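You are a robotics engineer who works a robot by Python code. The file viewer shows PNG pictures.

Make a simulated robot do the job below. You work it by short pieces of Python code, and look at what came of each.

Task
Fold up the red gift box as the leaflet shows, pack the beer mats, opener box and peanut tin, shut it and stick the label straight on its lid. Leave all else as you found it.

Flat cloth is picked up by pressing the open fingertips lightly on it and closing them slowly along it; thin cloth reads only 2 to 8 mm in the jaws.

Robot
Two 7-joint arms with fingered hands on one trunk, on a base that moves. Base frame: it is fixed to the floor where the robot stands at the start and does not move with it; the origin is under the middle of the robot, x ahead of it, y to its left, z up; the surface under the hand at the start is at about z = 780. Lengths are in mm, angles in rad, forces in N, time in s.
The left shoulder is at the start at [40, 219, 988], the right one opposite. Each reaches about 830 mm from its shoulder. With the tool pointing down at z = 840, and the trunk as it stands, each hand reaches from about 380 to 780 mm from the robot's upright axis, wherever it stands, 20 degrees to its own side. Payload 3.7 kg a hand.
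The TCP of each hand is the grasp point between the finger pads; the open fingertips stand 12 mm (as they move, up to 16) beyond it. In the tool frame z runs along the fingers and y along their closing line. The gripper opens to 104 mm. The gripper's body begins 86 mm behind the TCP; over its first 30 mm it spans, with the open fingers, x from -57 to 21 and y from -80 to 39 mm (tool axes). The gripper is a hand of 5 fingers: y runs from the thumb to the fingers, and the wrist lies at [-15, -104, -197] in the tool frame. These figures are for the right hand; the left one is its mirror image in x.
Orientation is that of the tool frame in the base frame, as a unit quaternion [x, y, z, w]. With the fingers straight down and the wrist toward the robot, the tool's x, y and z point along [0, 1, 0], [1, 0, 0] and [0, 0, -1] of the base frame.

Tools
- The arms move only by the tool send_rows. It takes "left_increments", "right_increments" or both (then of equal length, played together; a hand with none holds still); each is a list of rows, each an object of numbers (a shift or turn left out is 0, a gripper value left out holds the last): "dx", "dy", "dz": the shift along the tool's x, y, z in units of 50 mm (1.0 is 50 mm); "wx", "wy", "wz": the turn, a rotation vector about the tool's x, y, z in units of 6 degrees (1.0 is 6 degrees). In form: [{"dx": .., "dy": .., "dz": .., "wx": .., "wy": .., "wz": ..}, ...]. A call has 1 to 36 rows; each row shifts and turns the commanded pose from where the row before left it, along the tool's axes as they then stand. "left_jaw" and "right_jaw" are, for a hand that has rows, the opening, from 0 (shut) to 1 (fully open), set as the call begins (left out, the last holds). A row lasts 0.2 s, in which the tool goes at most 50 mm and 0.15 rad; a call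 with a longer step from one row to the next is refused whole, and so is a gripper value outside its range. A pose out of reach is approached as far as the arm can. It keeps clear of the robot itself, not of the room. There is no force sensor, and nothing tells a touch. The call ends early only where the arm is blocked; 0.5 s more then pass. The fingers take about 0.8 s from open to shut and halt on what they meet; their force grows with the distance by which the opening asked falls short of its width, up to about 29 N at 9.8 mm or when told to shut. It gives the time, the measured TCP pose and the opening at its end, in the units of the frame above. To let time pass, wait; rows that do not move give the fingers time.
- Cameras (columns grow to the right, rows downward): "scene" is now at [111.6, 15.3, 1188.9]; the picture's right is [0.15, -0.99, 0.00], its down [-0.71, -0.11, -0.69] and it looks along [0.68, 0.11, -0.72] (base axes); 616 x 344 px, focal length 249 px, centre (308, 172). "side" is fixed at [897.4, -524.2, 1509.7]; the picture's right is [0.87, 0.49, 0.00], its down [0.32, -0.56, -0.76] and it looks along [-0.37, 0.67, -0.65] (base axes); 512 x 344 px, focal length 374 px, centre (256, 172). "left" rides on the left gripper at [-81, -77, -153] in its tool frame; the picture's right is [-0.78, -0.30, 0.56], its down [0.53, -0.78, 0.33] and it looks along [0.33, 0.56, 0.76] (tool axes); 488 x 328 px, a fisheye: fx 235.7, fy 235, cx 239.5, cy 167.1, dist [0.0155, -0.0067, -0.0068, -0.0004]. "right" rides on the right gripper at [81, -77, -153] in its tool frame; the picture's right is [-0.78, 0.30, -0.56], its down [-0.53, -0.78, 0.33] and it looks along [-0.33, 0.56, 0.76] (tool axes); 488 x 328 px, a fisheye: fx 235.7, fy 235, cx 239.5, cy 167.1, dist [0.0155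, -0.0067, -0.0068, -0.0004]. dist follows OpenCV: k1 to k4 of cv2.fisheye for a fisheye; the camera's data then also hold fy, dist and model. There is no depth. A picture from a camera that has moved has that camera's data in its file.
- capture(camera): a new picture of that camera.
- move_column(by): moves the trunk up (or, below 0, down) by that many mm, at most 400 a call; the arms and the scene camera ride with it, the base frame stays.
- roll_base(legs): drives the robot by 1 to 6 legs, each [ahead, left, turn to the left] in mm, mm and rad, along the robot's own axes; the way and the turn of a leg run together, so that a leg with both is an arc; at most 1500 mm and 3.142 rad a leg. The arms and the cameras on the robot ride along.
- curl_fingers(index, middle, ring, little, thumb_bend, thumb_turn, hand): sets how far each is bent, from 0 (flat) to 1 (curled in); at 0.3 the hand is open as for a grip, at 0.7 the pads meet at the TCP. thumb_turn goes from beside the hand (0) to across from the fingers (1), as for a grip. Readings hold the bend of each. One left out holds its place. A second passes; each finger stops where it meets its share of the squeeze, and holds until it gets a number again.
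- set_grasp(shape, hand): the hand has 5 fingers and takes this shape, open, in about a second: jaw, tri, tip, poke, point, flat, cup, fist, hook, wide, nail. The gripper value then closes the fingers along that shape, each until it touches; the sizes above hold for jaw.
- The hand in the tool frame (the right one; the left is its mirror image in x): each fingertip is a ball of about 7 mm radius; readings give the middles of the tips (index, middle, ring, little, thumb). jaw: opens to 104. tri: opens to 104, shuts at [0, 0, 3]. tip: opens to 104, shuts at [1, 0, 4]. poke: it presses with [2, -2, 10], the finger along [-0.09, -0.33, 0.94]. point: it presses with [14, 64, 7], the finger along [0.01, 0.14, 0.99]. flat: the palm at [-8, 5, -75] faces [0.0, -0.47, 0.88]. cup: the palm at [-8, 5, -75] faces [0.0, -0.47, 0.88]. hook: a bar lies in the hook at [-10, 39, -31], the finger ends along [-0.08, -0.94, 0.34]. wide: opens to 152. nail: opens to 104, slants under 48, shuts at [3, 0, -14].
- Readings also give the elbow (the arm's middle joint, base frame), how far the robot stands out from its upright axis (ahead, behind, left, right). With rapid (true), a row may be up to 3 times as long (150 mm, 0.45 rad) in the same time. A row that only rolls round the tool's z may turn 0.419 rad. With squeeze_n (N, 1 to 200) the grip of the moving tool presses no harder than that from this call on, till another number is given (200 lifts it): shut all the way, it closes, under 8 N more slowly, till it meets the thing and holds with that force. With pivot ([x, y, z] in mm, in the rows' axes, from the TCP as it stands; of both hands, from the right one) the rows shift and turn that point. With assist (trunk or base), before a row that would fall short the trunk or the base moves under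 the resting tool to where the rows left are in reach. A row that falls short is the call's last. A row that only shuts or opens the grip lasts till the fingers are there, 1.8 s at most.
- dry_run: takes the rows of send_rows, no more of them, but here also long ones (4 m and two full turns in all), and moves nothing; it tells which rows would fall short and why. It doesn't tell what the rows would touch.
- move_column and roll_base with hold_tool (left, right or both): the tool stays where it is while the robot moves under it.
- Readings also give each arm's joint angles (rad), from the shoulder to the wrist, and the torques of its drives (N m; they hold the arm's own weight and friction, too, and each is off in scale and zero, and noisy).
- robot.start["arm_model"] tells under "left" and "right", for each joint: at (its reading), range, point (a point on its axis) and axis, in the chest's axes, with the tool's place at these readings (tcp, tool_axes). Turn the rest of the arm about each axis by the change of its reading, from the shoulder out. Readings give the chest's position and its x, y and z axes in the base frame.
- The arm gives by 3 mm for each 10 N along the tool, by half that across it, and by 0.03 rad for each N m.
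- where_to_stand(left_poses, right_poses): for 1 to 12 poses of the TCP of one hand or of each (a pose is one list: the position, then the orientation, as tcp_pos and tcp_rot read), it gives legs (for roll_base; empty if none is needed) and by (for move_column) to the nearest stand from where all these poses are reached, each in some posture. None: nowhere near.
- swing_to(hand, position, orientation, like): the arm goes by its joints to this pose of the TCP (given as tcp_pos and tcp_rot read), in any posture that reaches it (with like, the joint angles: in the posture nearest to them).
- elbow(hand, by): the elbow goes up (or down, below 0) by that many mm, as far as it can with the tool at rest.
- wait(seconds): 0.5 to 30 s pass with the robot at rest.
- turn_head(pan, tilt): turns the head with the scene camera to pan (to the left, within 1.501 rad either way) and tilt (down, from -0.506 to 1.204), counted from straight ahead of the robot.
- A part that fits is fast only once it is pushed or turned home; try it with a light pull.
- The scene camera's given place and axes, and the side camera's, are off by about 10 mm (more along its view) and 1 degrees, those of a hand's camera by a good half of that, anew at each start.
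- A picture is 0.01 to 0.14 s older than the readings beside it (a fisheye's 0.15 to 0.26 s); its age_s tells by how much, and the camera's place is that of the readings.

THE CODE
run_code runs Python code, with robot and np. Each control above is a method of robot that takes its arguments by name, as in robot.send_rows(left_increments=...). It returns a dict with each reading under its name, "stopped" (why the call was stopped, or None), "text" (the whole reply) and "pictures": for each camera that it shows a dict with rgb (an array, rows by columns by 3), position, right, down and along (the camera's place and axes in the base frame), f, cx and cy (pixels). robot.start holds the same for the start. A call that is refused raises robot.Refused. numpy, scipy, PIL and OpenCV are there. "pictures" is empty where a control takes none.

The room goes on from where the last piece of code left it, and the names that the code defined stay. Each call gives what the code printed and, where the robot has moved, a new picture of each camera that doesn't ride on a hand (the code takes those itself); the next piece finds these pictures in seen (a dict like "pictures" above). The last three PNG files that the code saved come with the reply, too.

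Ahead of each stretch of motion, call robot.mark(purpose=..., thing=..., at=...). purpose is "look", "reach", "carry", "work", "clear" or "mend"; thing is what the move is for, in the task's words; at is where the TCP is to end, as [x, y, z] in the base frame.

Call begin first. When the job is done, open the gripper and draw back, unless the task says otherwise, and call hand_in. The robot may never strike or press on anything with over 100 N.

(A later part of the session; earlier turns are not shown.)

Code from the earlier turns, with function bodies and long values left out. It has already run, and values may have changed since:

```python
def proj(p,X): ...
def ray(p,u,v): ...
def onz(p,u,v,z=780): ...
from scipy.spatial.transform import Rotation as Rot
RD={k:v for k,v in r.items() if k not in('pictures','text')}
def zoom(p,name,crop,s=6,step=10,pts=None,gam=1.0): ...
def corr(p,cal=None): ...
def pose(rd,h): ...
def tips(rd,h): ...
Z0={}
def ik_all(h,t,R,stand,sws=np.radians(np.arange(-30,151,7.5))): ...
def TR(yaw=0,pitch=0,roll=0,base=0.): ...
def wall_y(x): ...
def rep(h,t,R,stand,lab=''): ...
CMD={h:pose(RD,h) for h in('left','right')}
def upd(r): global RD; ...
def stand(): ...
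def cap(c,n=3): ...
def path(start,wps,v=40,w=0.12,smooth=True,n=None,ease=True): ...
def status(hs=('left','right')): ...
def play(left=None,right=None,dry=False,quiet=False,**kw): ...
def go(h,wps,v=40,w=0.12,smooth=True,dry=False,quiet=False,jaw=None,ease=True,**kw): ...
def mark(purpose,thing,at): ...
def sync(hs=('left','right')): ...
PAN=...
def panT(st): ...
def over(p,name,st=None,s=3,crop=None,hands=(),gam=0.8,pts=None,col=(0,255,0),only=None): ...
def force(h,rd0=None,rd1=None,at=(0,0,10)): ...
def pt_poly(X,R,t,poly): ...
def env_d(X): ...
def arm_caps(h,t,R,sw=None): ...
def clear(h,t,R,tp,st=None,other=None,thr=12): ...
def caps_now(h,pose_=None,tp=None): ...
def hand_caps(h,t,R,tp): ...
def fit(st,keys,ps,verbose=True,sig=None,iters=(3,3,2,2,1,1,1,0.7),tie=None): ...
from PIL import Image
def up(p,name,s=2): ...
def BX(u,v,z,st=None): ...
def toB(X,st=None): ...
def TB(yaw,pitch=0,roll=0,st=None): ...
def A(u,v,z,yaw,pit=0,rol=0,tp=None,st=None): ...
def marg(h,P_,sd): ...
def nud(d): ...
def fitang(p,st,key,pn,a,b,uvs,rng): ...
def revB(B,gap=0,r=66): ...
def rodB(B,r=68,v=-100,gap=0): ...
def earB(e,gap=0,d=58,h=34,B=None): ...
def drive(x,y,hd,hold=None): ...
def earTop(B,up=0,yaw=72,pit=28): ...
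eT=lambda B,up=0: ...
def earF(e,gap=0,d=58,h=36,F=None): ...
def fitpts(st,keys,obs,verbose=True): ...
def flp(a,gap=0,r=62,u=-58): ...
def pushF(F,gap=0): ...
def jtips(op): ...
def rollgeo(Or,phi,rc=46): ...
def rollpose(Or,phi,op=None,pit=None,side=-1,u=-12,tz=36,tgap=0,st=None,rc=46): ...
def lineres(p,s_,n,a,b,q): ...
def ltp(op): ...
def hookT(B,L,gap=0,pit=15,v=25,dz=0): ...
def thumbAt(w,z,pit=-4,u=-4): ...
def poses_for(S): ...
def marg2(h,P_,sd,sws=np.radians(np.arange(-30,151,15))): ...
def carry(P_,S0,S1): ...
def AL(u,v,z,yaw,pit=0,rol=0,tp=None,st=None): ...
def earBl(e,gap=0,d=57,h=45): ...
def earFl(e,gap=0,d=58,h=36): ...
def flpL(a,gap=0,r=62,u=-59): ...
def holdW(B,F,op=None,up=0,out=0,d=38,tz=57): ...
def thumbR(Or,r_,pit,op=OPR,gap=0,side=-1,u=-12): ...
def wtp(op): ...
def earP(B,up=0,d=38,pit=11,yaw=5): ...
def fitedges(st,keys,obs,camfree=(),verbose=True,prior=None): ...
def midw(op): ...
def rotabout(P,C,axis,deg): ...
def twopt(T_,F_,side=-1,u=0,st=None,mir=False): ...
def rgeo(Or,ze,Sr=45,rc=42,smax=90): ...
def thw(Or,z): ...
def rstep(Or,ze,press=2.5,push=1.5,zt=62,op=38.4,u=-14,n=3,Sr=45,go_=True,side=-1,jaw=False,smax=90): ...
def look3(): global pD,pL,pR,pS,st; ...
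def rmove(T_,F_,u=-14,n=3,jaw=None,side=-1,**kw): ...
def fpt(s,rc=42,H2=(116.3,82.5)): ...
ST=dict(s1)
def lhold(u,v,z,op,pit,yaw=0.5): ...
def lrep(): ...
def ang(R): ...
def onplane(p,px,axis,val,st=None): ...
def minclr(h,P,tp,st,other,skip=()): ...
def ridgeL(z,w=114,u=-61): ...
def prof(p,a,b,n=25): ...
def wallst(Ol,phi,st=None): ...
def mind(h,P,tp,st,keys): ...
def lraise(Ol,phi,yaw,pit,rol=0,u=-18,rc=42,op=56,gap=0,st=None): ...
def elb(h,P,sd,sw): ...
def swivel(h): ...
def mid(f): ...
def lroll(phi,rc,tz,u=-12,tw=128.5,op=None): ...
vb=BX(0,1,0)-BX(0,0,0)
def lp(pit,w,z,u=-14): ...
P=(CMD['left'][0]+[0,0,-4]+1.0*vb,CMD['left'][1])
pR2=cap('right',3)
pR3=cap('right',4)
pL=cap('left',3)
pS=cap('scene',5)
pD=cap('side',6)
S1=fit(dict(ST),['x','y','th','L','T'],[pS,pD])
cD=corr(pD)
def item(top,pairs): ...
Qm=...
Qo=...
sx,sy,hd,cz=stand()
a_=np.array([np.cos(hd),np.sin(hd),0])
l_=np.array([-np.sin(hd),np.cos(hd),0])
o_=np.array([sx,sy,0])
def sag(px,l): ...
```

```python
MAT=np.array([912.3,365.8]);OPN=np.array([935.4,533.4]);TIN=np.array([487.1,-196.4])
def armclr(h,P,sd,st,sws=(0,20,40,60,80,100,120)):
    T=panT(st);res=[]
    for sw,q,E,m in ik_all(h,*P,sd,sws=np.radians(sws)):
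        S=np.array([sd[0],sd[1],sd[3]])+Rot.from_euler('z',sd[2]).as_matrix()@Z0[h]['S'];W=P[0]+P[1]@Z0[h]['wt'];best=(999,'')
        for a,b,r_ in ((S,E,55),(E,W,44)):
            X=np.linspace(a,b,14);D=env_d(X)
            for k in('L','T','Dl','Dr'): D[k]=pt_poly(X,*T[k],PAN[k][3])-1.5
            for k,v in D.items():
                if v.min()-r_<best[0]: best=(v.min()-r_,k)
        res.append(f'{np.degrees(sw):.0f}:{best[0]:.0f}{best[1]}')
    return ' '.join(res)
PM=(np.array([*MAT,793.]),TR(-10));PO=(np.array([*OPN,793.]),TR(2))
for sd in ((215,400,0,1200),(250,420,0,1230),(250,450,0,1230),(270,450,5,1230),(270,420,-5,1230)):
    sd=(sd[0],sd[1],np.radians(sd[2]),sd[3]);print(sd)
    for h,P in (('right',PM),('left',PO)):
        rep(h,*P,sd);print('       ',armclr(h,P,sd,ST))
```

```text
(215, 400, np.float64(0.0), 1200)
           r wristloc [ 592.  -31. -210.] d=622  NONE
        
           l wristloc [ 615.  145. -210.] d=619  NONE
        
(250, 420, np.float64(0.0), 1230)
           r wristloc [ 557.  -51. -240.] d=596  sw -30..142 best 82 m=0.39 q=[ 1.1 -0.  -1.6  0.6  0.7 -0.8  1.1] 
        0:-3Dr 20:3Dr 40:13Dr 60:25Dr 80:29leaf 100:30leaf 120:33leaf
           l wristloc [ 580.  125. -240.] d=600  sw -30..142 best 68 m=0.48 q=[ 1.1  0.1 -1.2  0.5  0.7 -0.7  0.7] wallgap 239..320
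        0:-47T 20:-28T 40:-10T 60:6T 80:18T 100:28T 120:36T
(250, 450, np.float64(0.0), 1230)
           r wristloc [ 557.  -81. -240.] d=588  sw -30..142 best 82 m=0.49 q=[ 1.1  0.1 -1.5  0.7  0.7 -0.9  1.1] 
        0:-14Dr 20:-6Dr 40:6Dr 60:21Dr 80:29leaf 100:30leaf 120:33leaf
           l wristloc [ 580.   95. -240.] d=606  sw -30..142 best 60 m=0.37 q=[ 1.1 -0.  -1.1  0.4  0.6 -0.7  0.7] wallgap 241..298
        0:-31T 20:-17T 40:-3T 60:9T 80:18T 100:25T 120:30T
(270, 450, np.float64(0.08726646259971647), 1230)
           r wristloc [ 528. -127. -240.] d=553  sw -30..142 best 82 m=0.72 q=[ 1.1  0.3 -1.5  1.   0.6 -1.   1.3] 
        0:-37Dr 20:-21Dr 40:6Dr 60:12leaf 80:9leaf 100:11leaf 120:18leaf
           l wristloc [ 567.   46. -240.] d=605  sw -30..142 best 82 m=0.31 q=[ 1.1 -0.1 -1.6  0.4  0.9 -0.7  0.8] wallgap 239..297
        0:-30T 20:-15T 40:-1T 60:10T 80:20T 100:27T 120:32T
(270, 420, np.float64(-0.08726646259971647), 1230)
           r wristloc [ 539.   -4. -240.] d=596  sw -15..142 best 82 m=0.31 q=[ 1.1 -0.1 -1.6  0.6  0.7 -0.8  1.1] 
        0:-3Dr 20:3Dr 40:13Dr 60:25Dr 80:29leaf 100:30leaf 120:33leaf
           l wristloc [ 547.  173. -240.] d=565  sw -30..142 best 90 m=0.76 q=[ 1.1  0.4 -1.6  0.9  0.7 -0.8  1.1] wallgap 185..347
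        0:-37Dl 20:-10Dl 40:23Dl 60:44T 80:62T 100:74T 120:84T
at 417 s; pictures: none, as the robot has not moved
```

```python
def armmin(h,P,sd,st,sw,T=None):
    s=ik_all(h,*P,sd,sws=np.radians([sw]))
    S=np.array([sd[0],sd[1],sd[3]])+Rot.from_euler('z',sd[2]).as_matrix()@Z0[h]['S'];W=P[0]+P[1]@Z0[h]['wt'];d=np.linalg.norm(W-S)
    if not s: return -99,'',d
    E=s[0][2];T=T or panT(st);best=(999,'')
    for a,b,r_ in ((S,E,55),(E,W,44)):
        X=np.linspace(a,b,14);D=env_d(X)
        for k in('L','T','Dl','Dr'): D[k]=pt_poly(X,*T[k],PAN[k][3])-1.5
        for k,v in D.items():
            if v.min()-r_<best[0]: best=(v.min()-r_,k)
    return best[0],best[1],d
PM=(np.array([*MAT,793.])+[2,10,0],TR(-10));PO=(np.array([*OPN,793.]),TR(2));T_=panT(ST);out=[]
for sx in (250,270,290):
  for sy in (430,455,480):
    for hd in (-8,-4,0,4):
      for cz in (1225,):
        sd=(sx,sy,np.radians(hd),cz);a=armmin('right',PM,sd,ST,85,T_);b=armmin('left',PO,sd,ST,80,T_)
        if max(a[2],b[2])<600: out.append((round(min(a[0],b[0])),sx,sy,hd,round(a[0]),a[1],round(a[2]),round(b[0]),b[1],round(b[2])))
for o in sorted(out,reverse=True)[:14]: print(o)
print(Z0['left']['rng'],swivel('left'),swivel('right'))
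```

```text
(34, 270, 480, -8, 34, 'Dr', 594, 90, 'T', 565)
(34, 270, 455, -8, 34, 'Dr', 600, 81, 'T', 559)
(33, 270, 480, -4, 33, 'leaf', 580, 78, 'T', 579)
(33, 270, 430, -4, 33, 'leaf', 592, 64, 'T', 568)
(33, 250, 480, -4, 33, 'Dr', 598, 52, 'T', 596)
(32, 270, 455, -4, 32, 'leaf', 586, 72, 'T', 573)
(31, 290, 480, -8, 31, 'leaf', 576, 89, 'wall', 547)
(30, 290, 455, -8, 30, 'leaf', 582, 92, 'T', 541)
(30, 290, 430, -8, 30, 'leaf', 589, 81, 'T', 536)
(25, 270, 480, 0, 25, 'leaf', 566, 60, 'T', 593)
(24, 270, 455, 0, 24, 'leaf', 571, 57, 'T', 587)
(23, 290, 480, -4, 23, 'leaf', 562, 95, 'T', 561)
(23, 270, 430, 0, 23, 'leaf', 578, 51, 'T', 582)
(23, 250, 430, 0, 36, 'leaf', 596, 23, 'T', 600)
[[-1.15192  2.96706]
 [-0.40143  2.56563]
 [-2.56563  2.56563]
 [ 0.03491  2.51327]
 [-2.86234  2.86234]
 [-2.00713  2.00713]
 [-3.00197  3.00197]] 39 69
at 417 s; pictures: none, as the robot has not moved
```

```python
ub=BX(1,0,0)-BX(0,0,0);vb=BX(0,1,0)-BX(0,0,0)
mark('clear','red gift box: side walls',CMD['right'][0]+[0,0,190])
c=toB(CMD['right'][0]);P=(BX(c[0],-118,c[2]+5),CMD['right'][1])
play(right=[P],quiet=True);play(right=[P],right_jaw=34/104,squeeze_n=200,quiet=True);print(toB(tips(RD,'right'))[[0,1,4]],force('right'))
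r=upd(robot.move_column(by=185));sync();status();print(RD['trunk travel left (down, up)'])
pS=cap('scene',4);pD=cap('side',4)
S1=fit(dict(ST),['x','y','th','L','T'],[pS,pD])
pR=cap('right',3);pL=cap('left',3)
over(pR,'a.png',None,s=3,crop=(100,0,488,328),gam=0.6);over(pL,'b.png',None,s=3,crop=(100,0,488,328),gam=0.6)
```

```text
[[ -23.3  -96.3   41.9]
 [  -7.5  -92.8   43. ]
 [ -12.4 -143.7   36.4]] [ 0.1  0.2 -0. ]
left [440.3 552.7 988.5] err [0. 0. 0.] [0. 0. 0.] w 33.3 elbow [128.8, 664.4, 1076.4] q [0.986, 0.405, -0.571, 1.246, 1.417, -1.606, -0.995] tau [15.52, 1.87, 3.92, 4.22, 0.62, 0.33, 0.07]
right [ 534.8  334.1 1009.2] err [0. 0. 0.] [0. 0. 0.] w 35.0 elbow [398.6, 29.5, 1165.2] q [1.335, 0.49, -1.178, 1.002, 1.986, -1.464, -1.295] tau [18.24, 0.84, 6.75, 2.33, 1.08, 0.07, 0.2]
t 421.8 wallgap 194 chest [-26.9, 245.5, 1226.4]
[-463.0, 9.0]
{'x': 502.5, 'y': 446.8, 'th': 22.6, 'L': 0.3, 'T': -23.4}
at 422 s; pictures: scene, side, a.png, b.png
```

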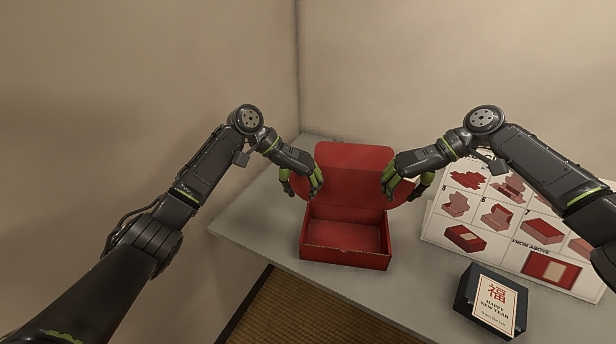

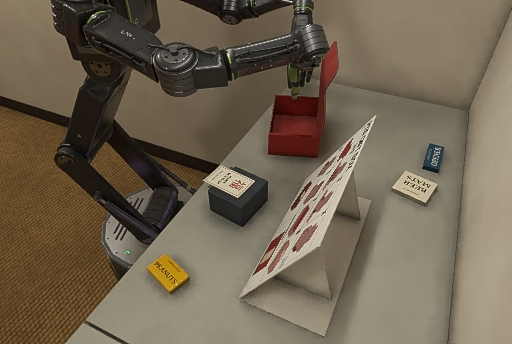

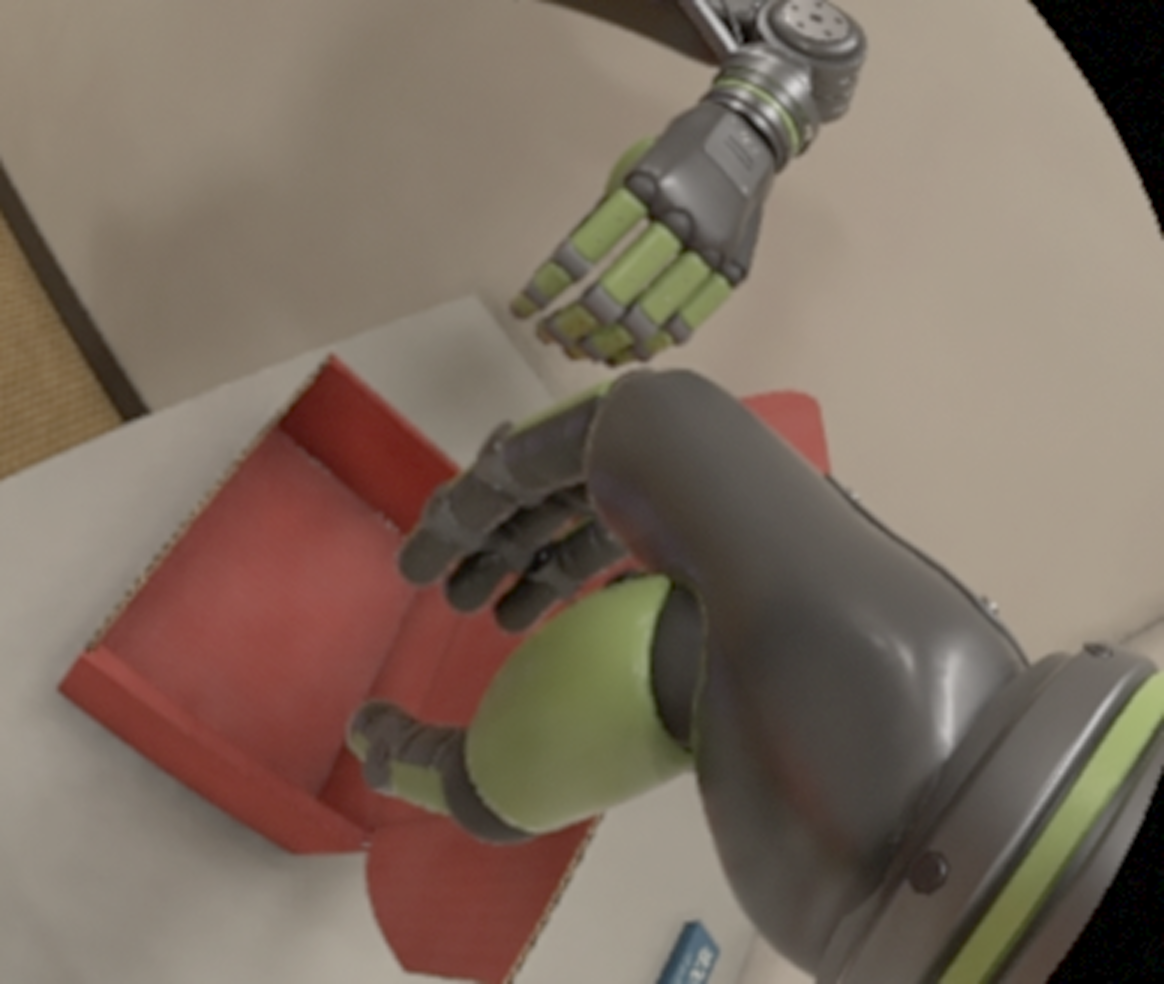

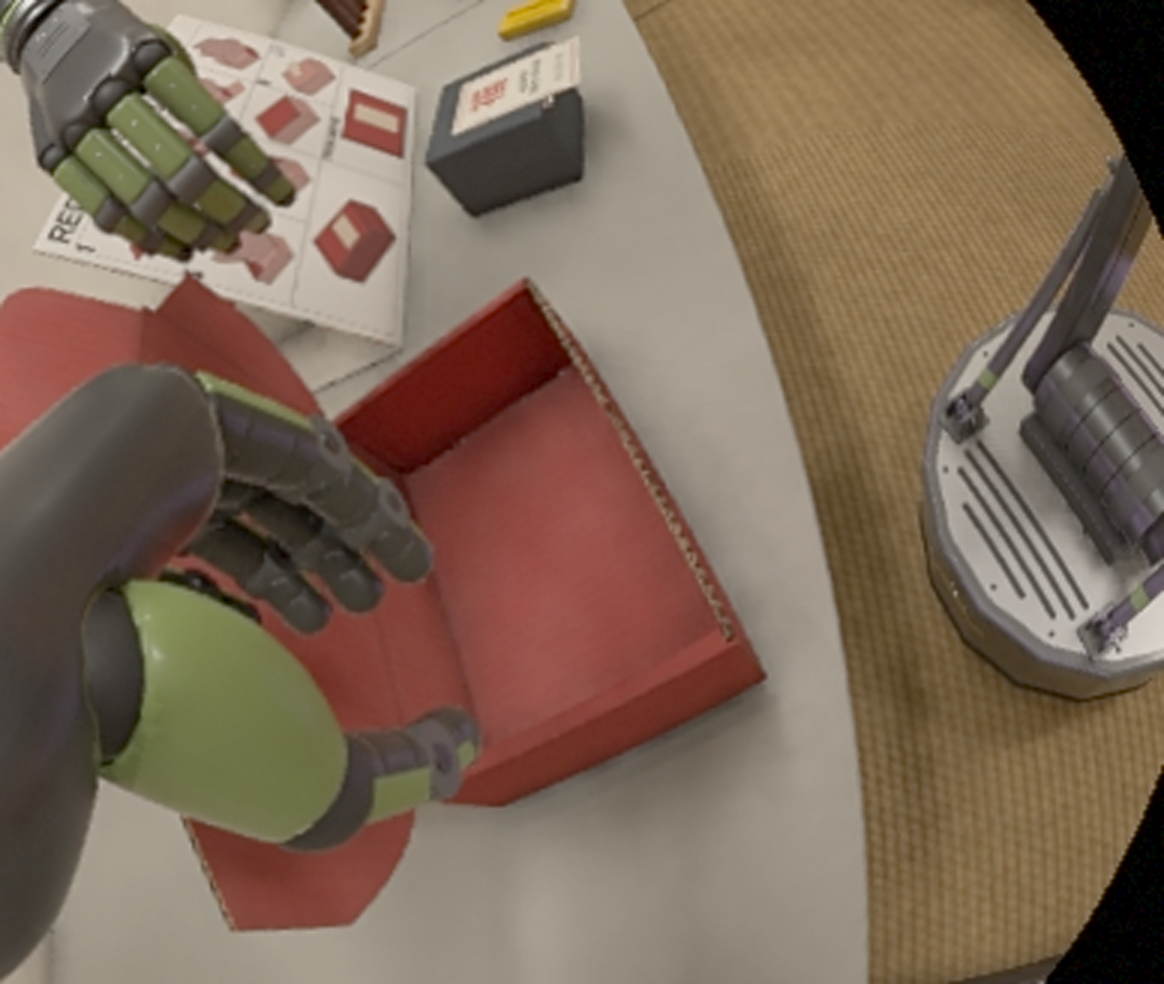

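```python
ST.update(x=S1['x'],y=S1['y'],th=S1['th']);ub=BX(1,0,0)-BX(0,0,0);vb=BX(0,1,0)-BX(0,0,0)
SI=(265,450,np.radians(-4.5),1226)
def restand(P,a,b):
    Q=Rot.from_euler('z',b[2]-a[2]).as_matrix();return (Q@(P[0]-[a[0],a[1],a[3]])+[b[0],b[1],b[3]],Q@P[1])
RR=(np.array([895,290,1135.]),TR(-10,12));RL=(np.array([920,550,1135.]),TR(2,12))
for h,P in (('right',RR),('left',RL)): rep(h,*P,SI);print(armclr(h,P,SI,ST))
rr=restand(RR,SI,stand());rl=restand(RL,SI,stand());print(toB(rr[0]),toB(rl[0]))
wr=(BX(-5,-135,320),TB(55,8));wl=(BX(-10,130,320),TB(-50,8));n=14
PR=path(CMD['right'],[wr,rr],n=n);PL=path(CMD['left'],[wl,rl],n=n)
for i in range(n):
    o=hand_caps('left',*PL[i],ltp(70))+arm_caps('left',*PL[i]);print(i,clear('right',*PR[i],jtips(104),ST,o,thr=28),'|',clear('left',*PL[i],ltp(70),ST,thr=28))
play(left=PL,right=PR,dry=True)
```

```text
r wristloc [ 497. -111.   80.] d=478  sw -15..150 best 105 m=0.76 q=[ 1.9  0.5 -1.8  1.5  1.1 -1.2  1.3] 
0:74Dr 20:111Dr 40:158leaf 60:183leaf 80:209leaf 100:220leaf 120:221leaf
           l wristloc [501. 150.  80.] d=474  sw -22..142 best 98 m=0.81 q=[ 1.8  0.6 -1.7  1.5  1.  -1.2  1.2] wallgap 91..357
0:-18T 20:41T 40:97T 60:66wall 80:41wall 100:37wall 120:56wall
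[  71.7 -112.6  353.2] [ 83.7 148.3 354.5]
0  | 
1  | 
2  | 
3  | 
4  | 
5  | 
6  | 
7  | 
8  | 
9  | 
10  | 
11  | 
12 cam/o.cam:38 | 
13 cam/o.cam:22 | 
every row is in reach
left fingertips at the last pose, as now bent (base frame): [[545.0, 622.0, 1138.0], [537.0, 638.0, 1139.0], [530.0, 652.0, 1143.0], [523.0, 665.0, 1155.0], [500.0, 606.0, 1129.0]]
right fingertips at the last pose, as now bent (base frame): [[631.0, 383.0, 1137.0], [636.0, 368.0, 1137.0], [640.0, 353.0, 1140.0], [644.0, 337.0, 1154.0], [587.0, 366.0, 1128.0]]
at 422 s; pictures: scene, side
```

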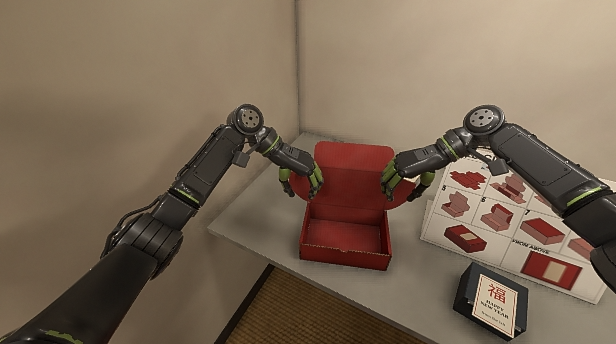

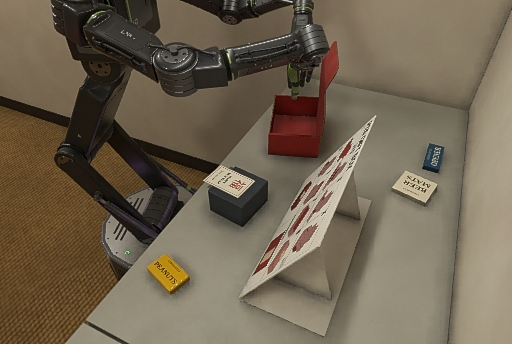

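```python
RR=(np.array([900,275,1130.]),TR(-10,3));RL=(np.array([928,548,1130.]),TR(2,0))
for h,P in (('right',RR),('left',RL)): rep(h,*P,SI);print(armclr(h,P,SI,ST))
rr=restand(RR,SI,stand());rl=restand(RL,SI,stand())
PR=path(CMD['right'],[wr,rr],n=n);PL=path(CMD['left'],[wl,rl],n=n)
print([ (clear('right',*PR[i],jtips(104),ST,hand_caps('left',*PL[i],ltp(70)),thr=25),clear('left',*PL[i],ltp(70),ST,thr=25)) for i in range(n)])
mark('reach','beer mats',[*MAT,793])
play(left=PL,right=PR,left_jaw=72/104,right_jaw=1.0);print(swivel('left'),swivel('right'))
e=np.array(RD['left_elbow']);eI=restand((e,np.eye(3)),stand(),SI)[0];print('left elbow at the inner stand',eI,wall_y(eI[0])-eI[1])
```

```text
r wristloc [ 531. -129.   95.] d=510  sw -22..142 best 98 m=0.76 q=[ 1.8  0.4 -1.7  1.3  1.2 -1.2  1. ] 
0:92T 20:132Dr 40:163leaf 60:188leaf 80:215leaf 100:215bwall 120:215bwall
           l wristloc [548. 153. 101.] d=523  sw -22..142 best 98 m=0.76 q=[ 1.8  0.5 -1.7  1.2  1.3 -1.2  0.9] wallgap 125..344
0:21T 20:57T 40:102T 60:95wall 80:74wall 100:71wall 120:86wall
[('', ''), ('', ''), ('', ''), ('', ''), ('', ''), ('', ''), ('', ''), ('', ''), ('', ''), ('', ''), ('', ''), ('', ''), ('', ''), ('', '')]
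left [ 527.9  619.2 1132.5] err [-1.8  0.3  2.1] [-0.1  0.1 -0.3] w 72.7 elbow [186.5, 636.9, 1165.8] q [1.328, 0.264, -0.686, 1.237, 0.534, -1.698, 0.597] tau [16.81, 1.05, 3.2, 3.71, -0.61, 0.69, -0.03]
right [ 620.8  361.  1132.1] err [-0.9  0.7  1.7] [-0.  -0.4  0.1] w 97.5 elbow [402.1, 47.0, 1266.0] q [1.691, 0.443, -1.438, 1.319, 1.045, -1.372, 0.979] tau [17.4, -0.34, 7.07, 0.05, -0.66, 0.31, 0.21]
t 425.0 wallgap 225 chest [-26.8, 245.5, 1226.7]
42 87
left elbow at the inner stand [ 625.7815371  711.7776394 1165.1      ] 177.08214359858835
at 425 s; pictures: scene, side
```

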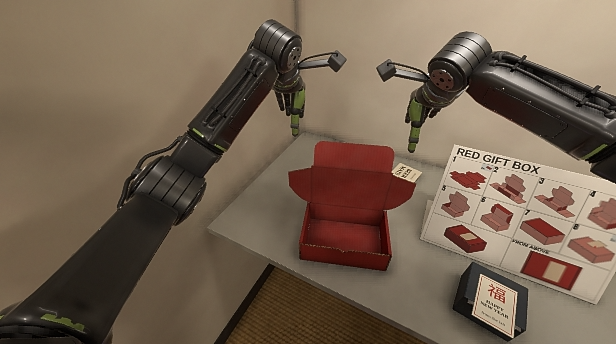

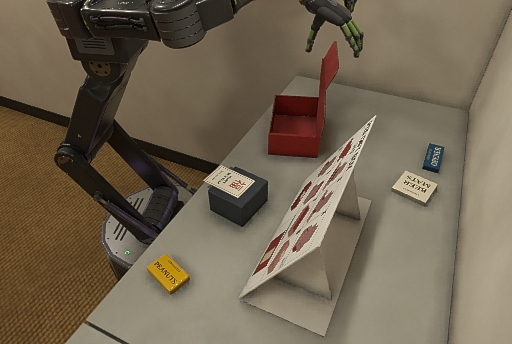

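```python
r=drive(SI[0],SI[1],-4.5);print(r.get('stopped'));status();print(stand(),swivel('left'),swivel('right'))
upd(robot.set_grasp(shape='wide',hand='right'))
pR=cap('right',3);pL=cap('left',3)
over(pR,'a.png',None,s=2,gam=0.7,pts=list(Qm)+list(Qo));over(pL,'b.png',None,s=2,gam=0.7,pts=list(Qm)+list(Qo))
```

```text
left [ 931.3  552.1 1132.8] err [0. 0. 0.] [0. 0. 0.] w 72.7 elbow [632.5, 713.7, 1165.7] q [1.325, 0.265, -0.686, 1.243, 0.536, -1.696, 0.597] tau [16.53, 1.04, 3.62, 3.73, -0.53, 0.53, 0.05]
right [ 906.2  279.5 1131.2] err [0. 0. 0.] [0. 0. 0.] w 97.5 elbow [571.6, 90.2, 1263.8] q [1.689, 0.445, -1.438, 1.319, 1.045, -1.372, 0.981] tau [18.48, -0.3, 7.26, 0.22, -0.72, 0.32, 0.19]
t 430.3 wallgap 176 chest [271.2, 451.3, 1225.5]
[266.8, 453.1, -0.078] (271.2, 451.3, np.float64(-0.07577480615765257), 1225.5)
None
left [ 931.3  552.1 1132.8] err [0. 0. 0.] [0. 0. 0.] w 72.7 elbow [632.5, 713.7, 1165.7] q [1.325, 0.265, -0.686, 1.243, 0.536, -1.696, 0.597] tau [16.53, 1.04, 3.62, 3.73, -0.53, 0.53, 0.05]
right [ 906.2  279.5 1131.2] err [0. 0. 0.] [0. 0. 0.] w 97.5 elbow [571.6, 90.2, 1263.8] q [1.689, 0.445, -1.438, 1.319, 1.045, -1.372, 0.981] tau [18.48, -0.3, 7.26, 0.22, -0.72, 0.32, 0.19]
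t 430.3 wallgap 176 chest [271.2, 451.3, 1225.5]
(271.2, 451.3, np.float64(-0.07577480615765257), 1225.5) 42 87
at 432 s; pictures: scene, side, a.png, b.png
```

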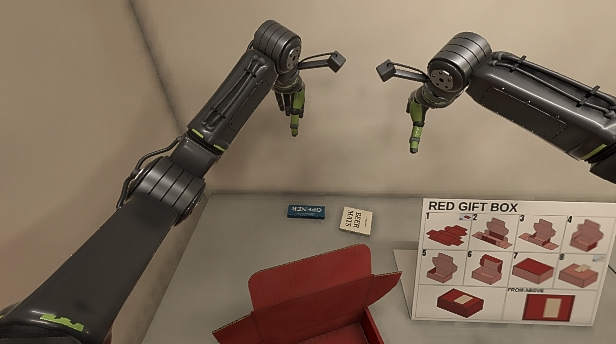

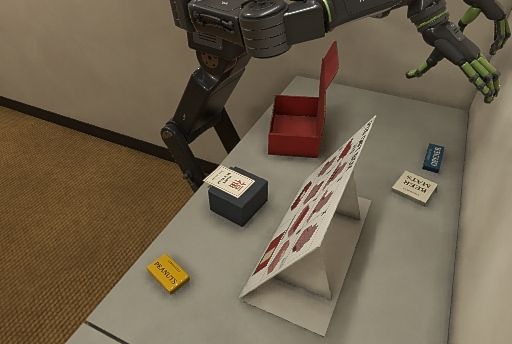

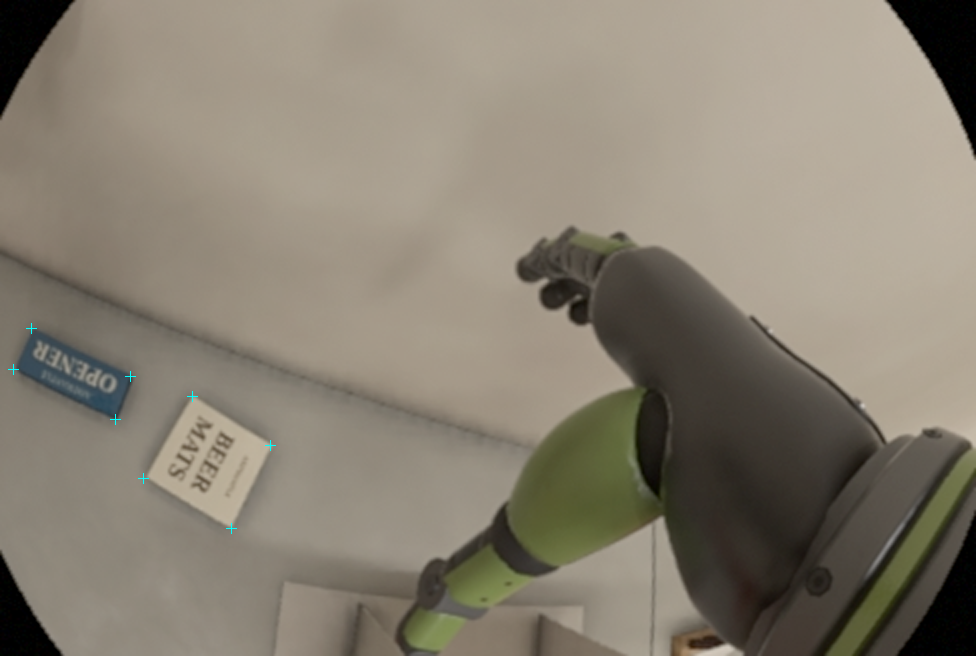

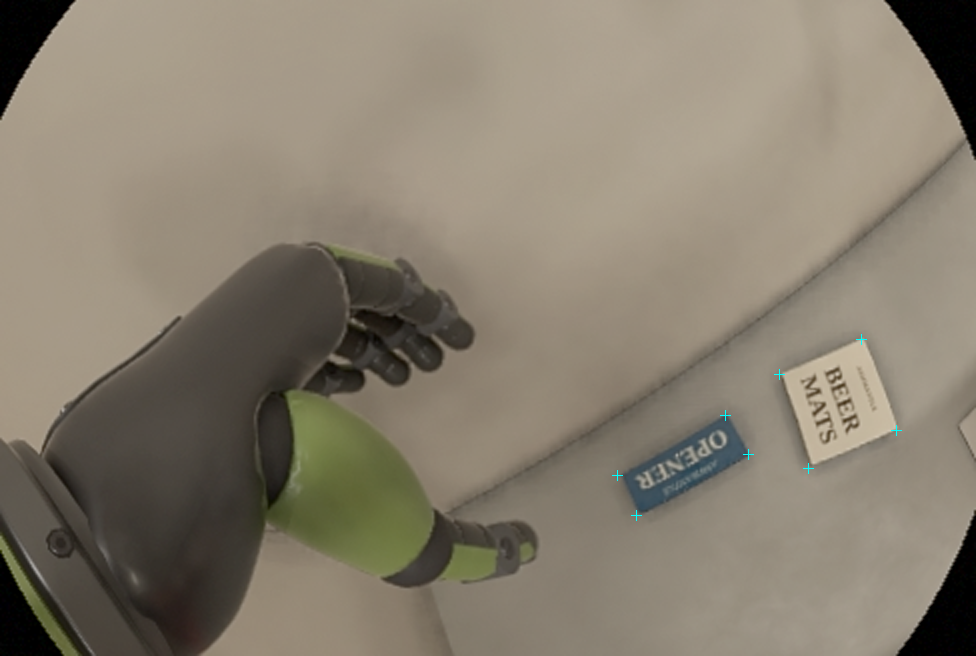

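```python
oth=caps_now('left',pose(RD,'left'))
H=(np.array([914,372,848.]),TR(-10))
PR=path(CMD['right'],[(np.array([912,325,1060.]),TR(-10,1)),(np.array([914,366,950.]),TR(-10)),H],v=42)
for i,P in enumerate(PR): print(i,P[0].round(),clear('right',*P,wtp(125)*[-1,1,1],ST,oth,thr=45))
G=(np.array([914,372,792.]),TR(-10));print(clear('right',*G,wtp(125)*[-1,1,1],ST,oth,thr=45),armclr('right',G,stand(),ST));rep('right',*G,stand())
play(right=PR+[(H[0]-[0,0,28],H[1]),G],dry=True)
```

```text
0 [ 908.  291. 1116.] cam/o.cam:33
1 [ 911.  312. 1084.] cam/o.cam:31
2 [ 912.  330. 1051.] cam/o.cam:49
3 [ 913.  346. 1016.] 
4 [914. 360. 981.] 
5 [914. 367. 943.] 
6 [914. 370. 905.] 
7 [914. 372. 867.] 
8 [914. 372. 848.] fore/leaf:41
f1/table:7 f0/table:8 ft/table:8 f2/table:11 f3/table:30 fore/leaf:35 pt/table:42 0:-20Dr 20:-12Dr 40:1Dr 60:18Dr 80:30leaf 100:31leaf 120:36leaf
           r wristloc [ 542.  -35. -236.] d=586  sw -22..142 best 82 m=0.42 q=[ 1.1  0.  -1.6  0.7  0.7 -0.9  1.2] 
every row is in reach
right fingertips at the last pose, as now bent (base frame): [[995.0, 364.0, 806.0], [990.0, 347.0, 803.0], [987.0, 331.0, 806.0], [980.0, 314.0, 828.0], [831.0, 386.0, 806.0]]
at 432 s; pictures: scene, side
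```

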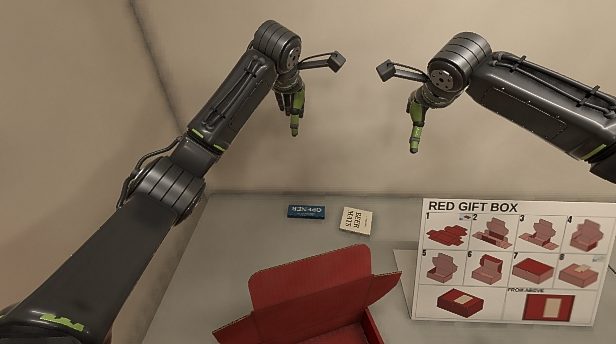

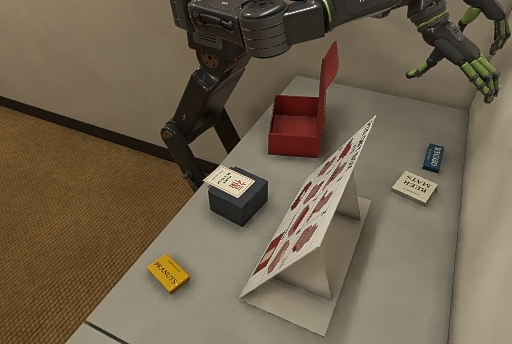

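```python
H=(np.array([914,372,860.]),TR(-10))
go('right',[(np.array([912,322,1055.]),TR(-10,1)),(np.array([914,366,950.]),TR(-10)),H],v=42,jaw=122/152);print(swivel('right'),clear('right',*G,wtp(125)*[-1,1,1],ST,None,thr=45))
pR=cap('right',4);zoom(pR,'a.png',(110,120,330,328),5,10,gam=0.8,pts=None)
pS=cap('scene',3);zoom(pS,'b.png',(260,130,520,330),4,0,gam=0.7)
print(proj(corr(pR),Qm).round(1),RD['right_fingertips'])
```

```text
right [913.1 375.7 859.4] err [-0.9  3.7 -0.6] [ 0.2  0.1 -0.1] w 123.0 elbow [587.8, 189.9, 1132.6] q [1.258, 0.12, -1.597, 0.955, 0.733, -1.025, 1.208] tau [18.9, -1.06, 5.98, 1.41, -0.69, 0.14, 0.19]
t 433.8 wallgap 176 chest [270.0, 451.6, 1227.7]
87 f1/table:7 f0/table:8 ft/table:8 f2/table:11 f3/table:30 fore/leaf:31 pt/table:42
[[147.1 252.5]
 [232.8 289.5]
 [257.3 211.6]
 [190.2 169.4]] [[7.1, 67.4, -3.2], [-10.5, 67.8, -1.0], [-27.1, 68.7, -6.5], [-42.5, 65.9, -25.0], [0.4, -68.7, -4.1]]
at 434 s; pictures: scene, side, a.png, b.png
```

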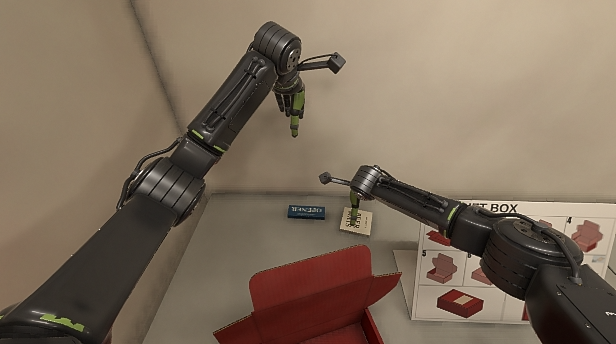

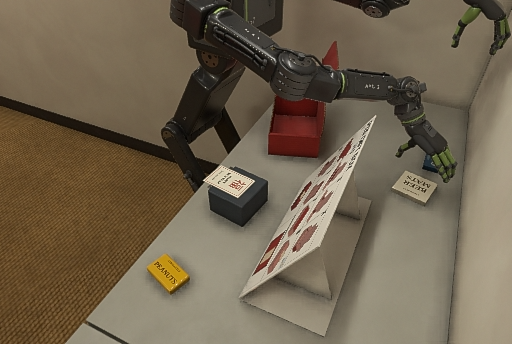

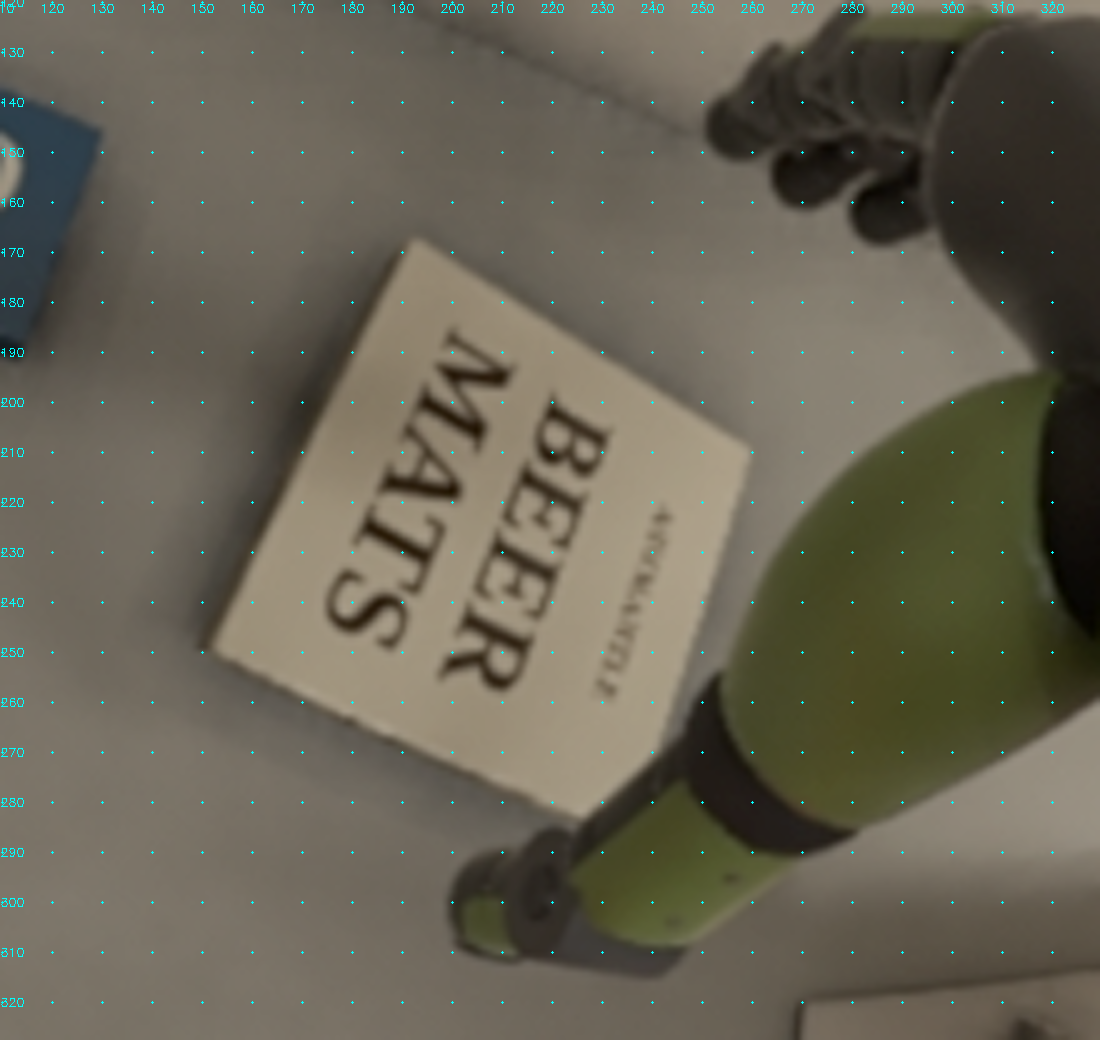

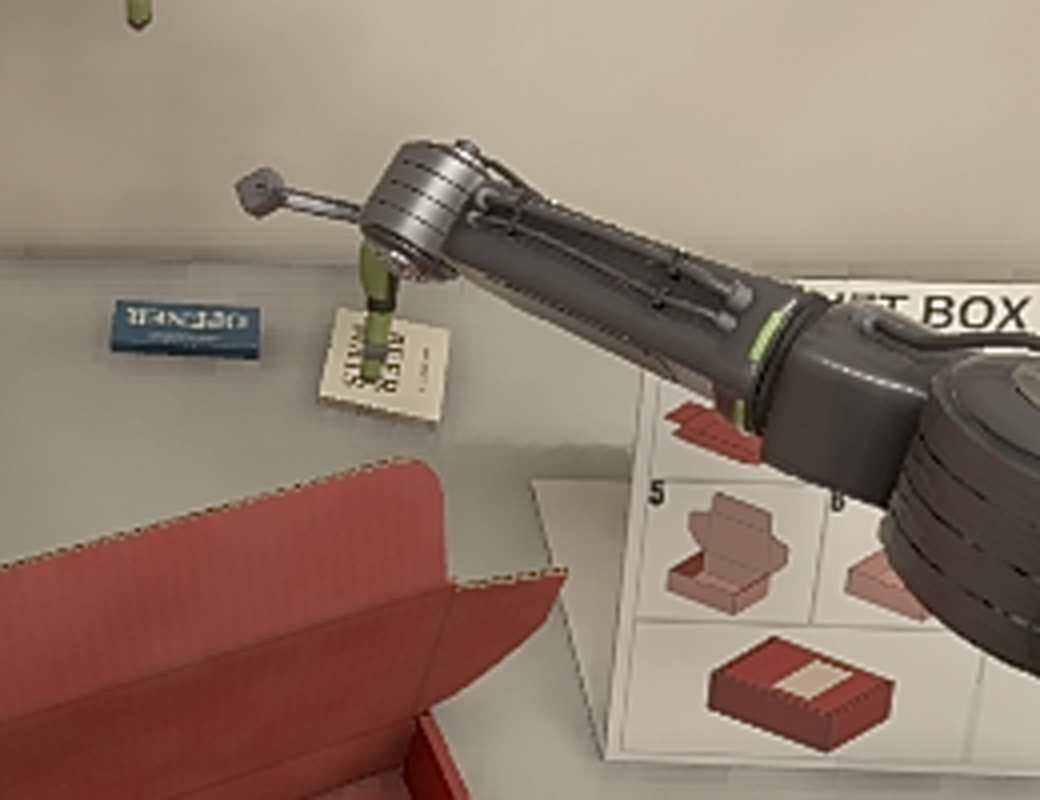

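```python
pR=cap('right',3);cR=corr(pR);print(pose(pR['rd'],'right')[0] if 'rd' in pR else '')
Q=np.array([onz(cR,*p,792.8) for p in ((151,249.5),(260.3,209.5),(192.3,166.5))]);print(Q.round(1),np.linalg.norm(Q[2]-Q[0]),np.linalg.norm(Q[2]-Q[1]))
c=(Q[0]+Q[1])/2;yw=np.degrees(np.arctan2(*(Q[2]-Q[0])[1::-1]));print(c,yw)
c2=(c[:2]*2+MAT)/3;yw=(yw-10)/2
lf=np.array([-np.sin(np.radians(yw)),np.cos(np.radians(yw))])
G=(np.array([*(c2+4*lf),792.3]),TR(yw))
mark('reach','beer mats',G[0])
go('right',[(G[0]+[0,0,25],G[1]),G],v=25);print(force('right'),tips(RD,'right').round(1),swivel('right'))
pR=cap('right',2);zoom(pR,'a.png',(110,90,330,328),4,0,gam=0.8)
```

```text
[913.1 375.7 859.4]
[[876.9 419.6 792.8]
 [955.1 306.9 792.8]
 [972.3 402.2 792.8]] 97.06070704871323 96.8046630583678
[915.98297902 363.27043213 792.8       ] -10.338282376967157
right [913.4 368.6 793. ] err [-2.1  0.5  0.7] [0.2 0.1 0. ] w 123.0 elbow [580.8, 220.0, 1099.8] q [1.161, 0.035, -1.641, 0.728, 0.709, -0.857, 1.19] tau [17.73, -2.46, 4.85, 0.81, -0.6, 0.35, 0.12]
t 435.0 wallgap 175 chest [270.4, 451.7, 1226.1]
[-0.9 -0.3  1. ] [[981.  363.7 796. ]
 [978.3 346.3 793.8]
 [976.3 329.8 799.2]
 [970.9 315.1 817.7]
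 [845.9 381.1 797.3]] 87
at 435 s; pictures: scene, side, a.png
```

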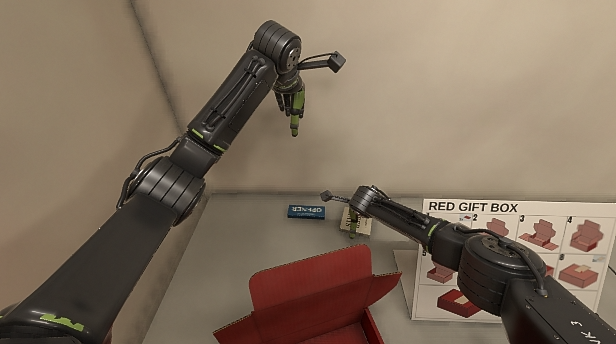

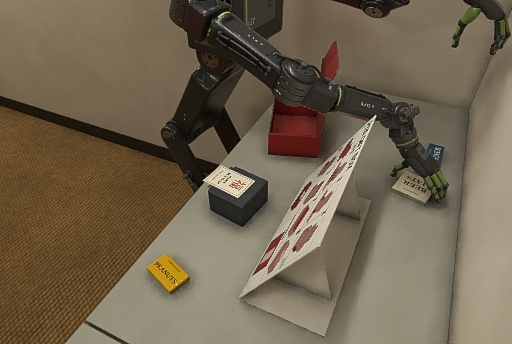

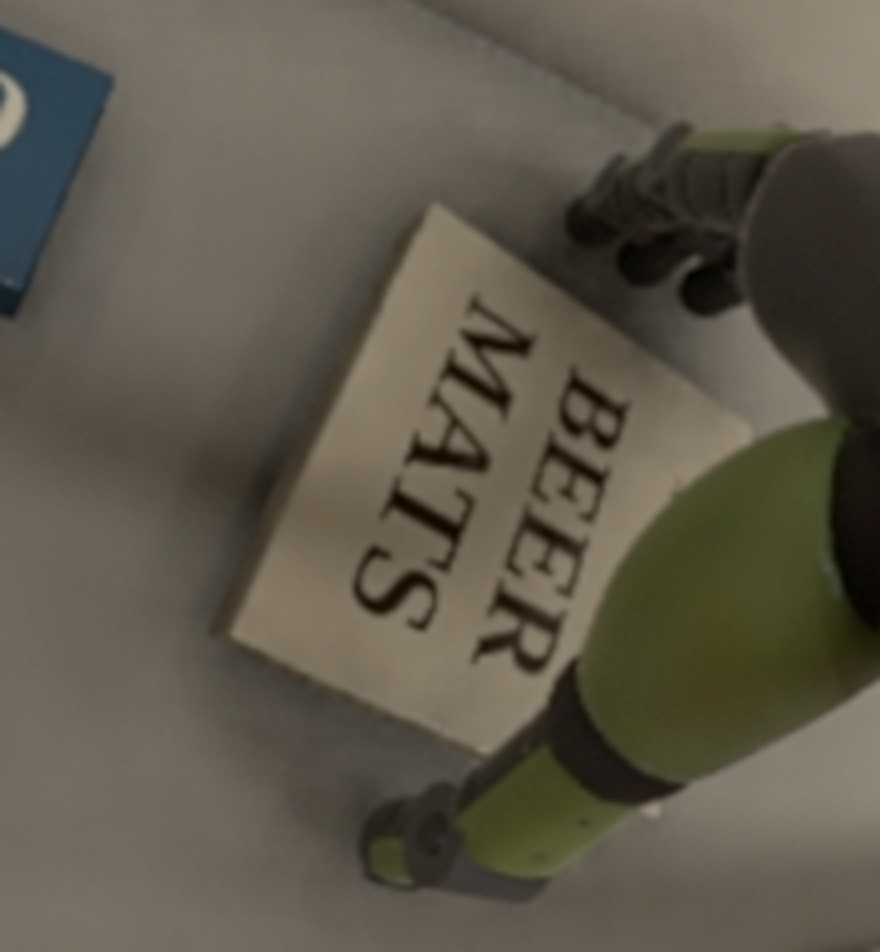

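```python
G2=(G[0]+[1,0,-1.5],G[1])
play(right=[G2],right_jaw=70/152,squeeze_n=16,quiet=True);play(right=[G2],quiet=True);print(RD['right_width'],force('right'),tips(RD,'right').round(1))
mark('carry','beer mats',BX(4,28,14))
go('right',[(G2[0]+[0,0,35],G2[1])],v=14,quiet=True);print(RD['right_width'],force('right'),RD['right_fingertips'])
pR=cap('right',2);zoom(pR,'a.png',(110,90,330,328),4,10,gam=0.8)
pD=cap('side',3);zoom(pD,'b.png',(370,110,470,215),8,0,gam=0.8)
```

```text
90.3 [-0.1 -0.1  3.2] [[964.4 365.3 788.9]
 [961.4 348.4 788. ]
 [958.7 331.8 791.6]
 [951.3 317.9 805. ]
 [860.  378.9 788.7]]
90.4 [ 0.4  0.2 -1.2] [[6.1, 49.1, 3.1], [-11.0, 49.1, 3.9], [-26.8, 49.2, 0.2], [-42.8, 44.5, -13.1], [0.6, -56.8, 1.7]]
at 439 s; pictures: scene, side, a.png, b.png
```

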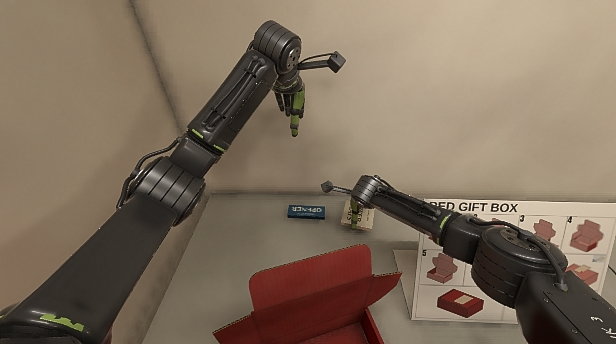

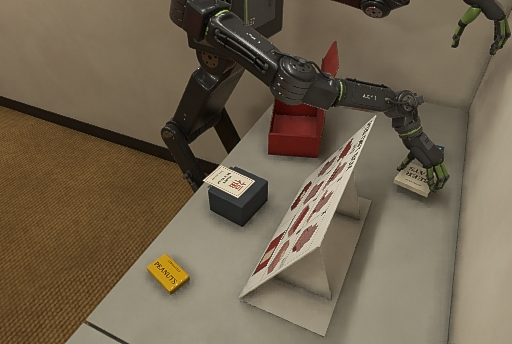

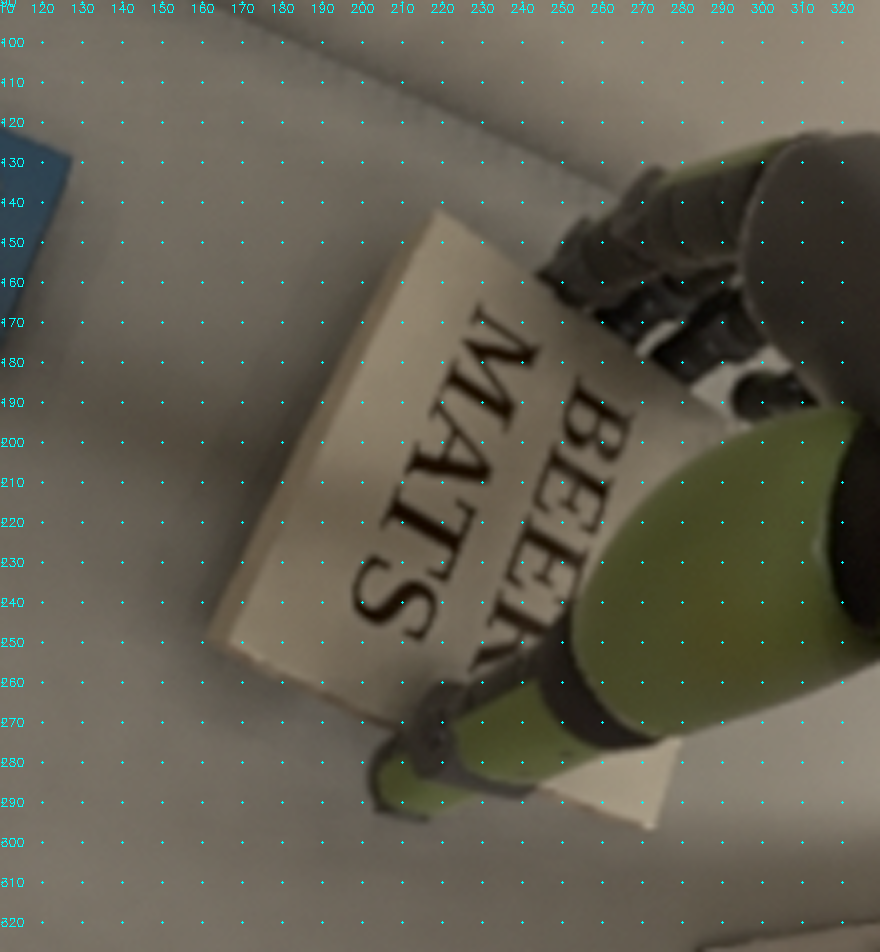

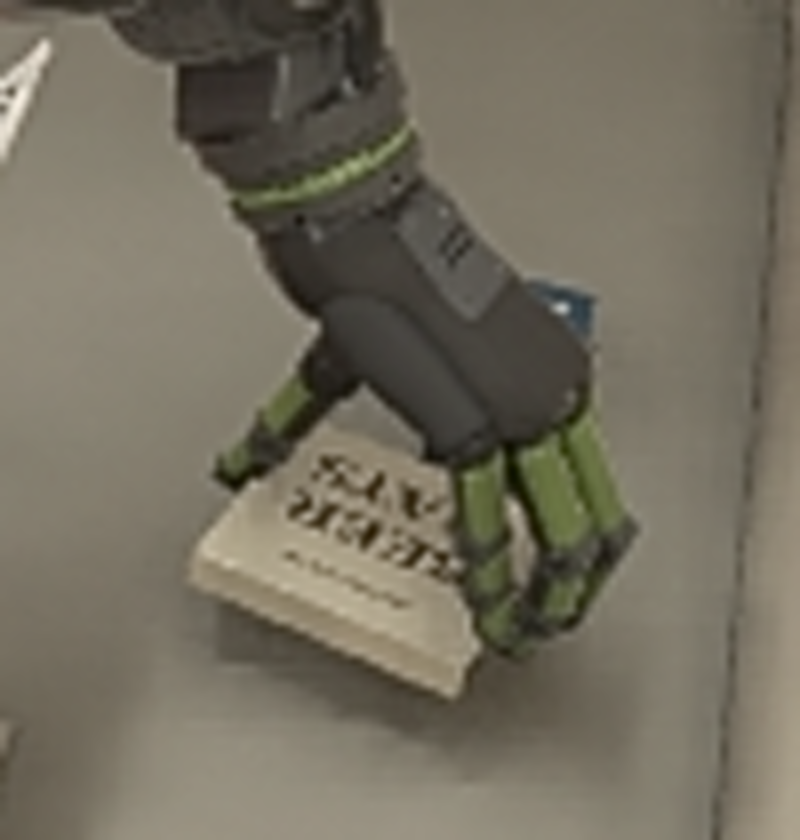

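```python
RR=(np.array([890,272,1135.]),TR(-8,0))
go('right',[(np.array([914,364,950.]),TR(-10)),(np.array([908,315,1060.]),TR(-10)),RR],v=40);print(RD['right_width'],force('right'))
GO=(np.array([937,533,792.]),TR(2))
for z in (1130,1000,900,792): P=(np.array([937,535,z]),TR(2));print(z,armclr('left',P,stand(),ST,sws=(30,42,55,70,85)))
rep('left',*GO,stand())
```

```text
right [ 888.1  270.1 1134.1] err [-1.9 -1.9 -0.9] [ 0.3 -0.  -0.3] w 90.0 elbow [567.3, 77.9, 1266.8] q [1.682, 0.483, -1.4, 1.351, 1.103, -1.412, 0.929] tau [18.07, -1.08, 7.39, 0.25, -0.68, 0.38, 0.19]
t 441.3 wallgap 177 chest [270.5, 451.6, 1229.6]
90.0 [ 0.4 -0.  -0.3]
1130 30:79T 42:104T 55:114wall 70:94wall 85:84wall
1000 30:49T 42:76T 55:102T 70:85wall 85:77wall
900 30:41T 42:62T 55:84T 70:94wall 85:89wall
792 30:19Dl 42:38Dl 55:53T 70:65T 85:76T
           l wristloc [ 553.  135. -240.] d=574  sw -30..142 best 90 m=0.65 q=[ 1.2  0.3 -1.6  0.8  0.8 -0.8  1.1] wallgap 183..324
at 441 s; pictures: scene, side
```

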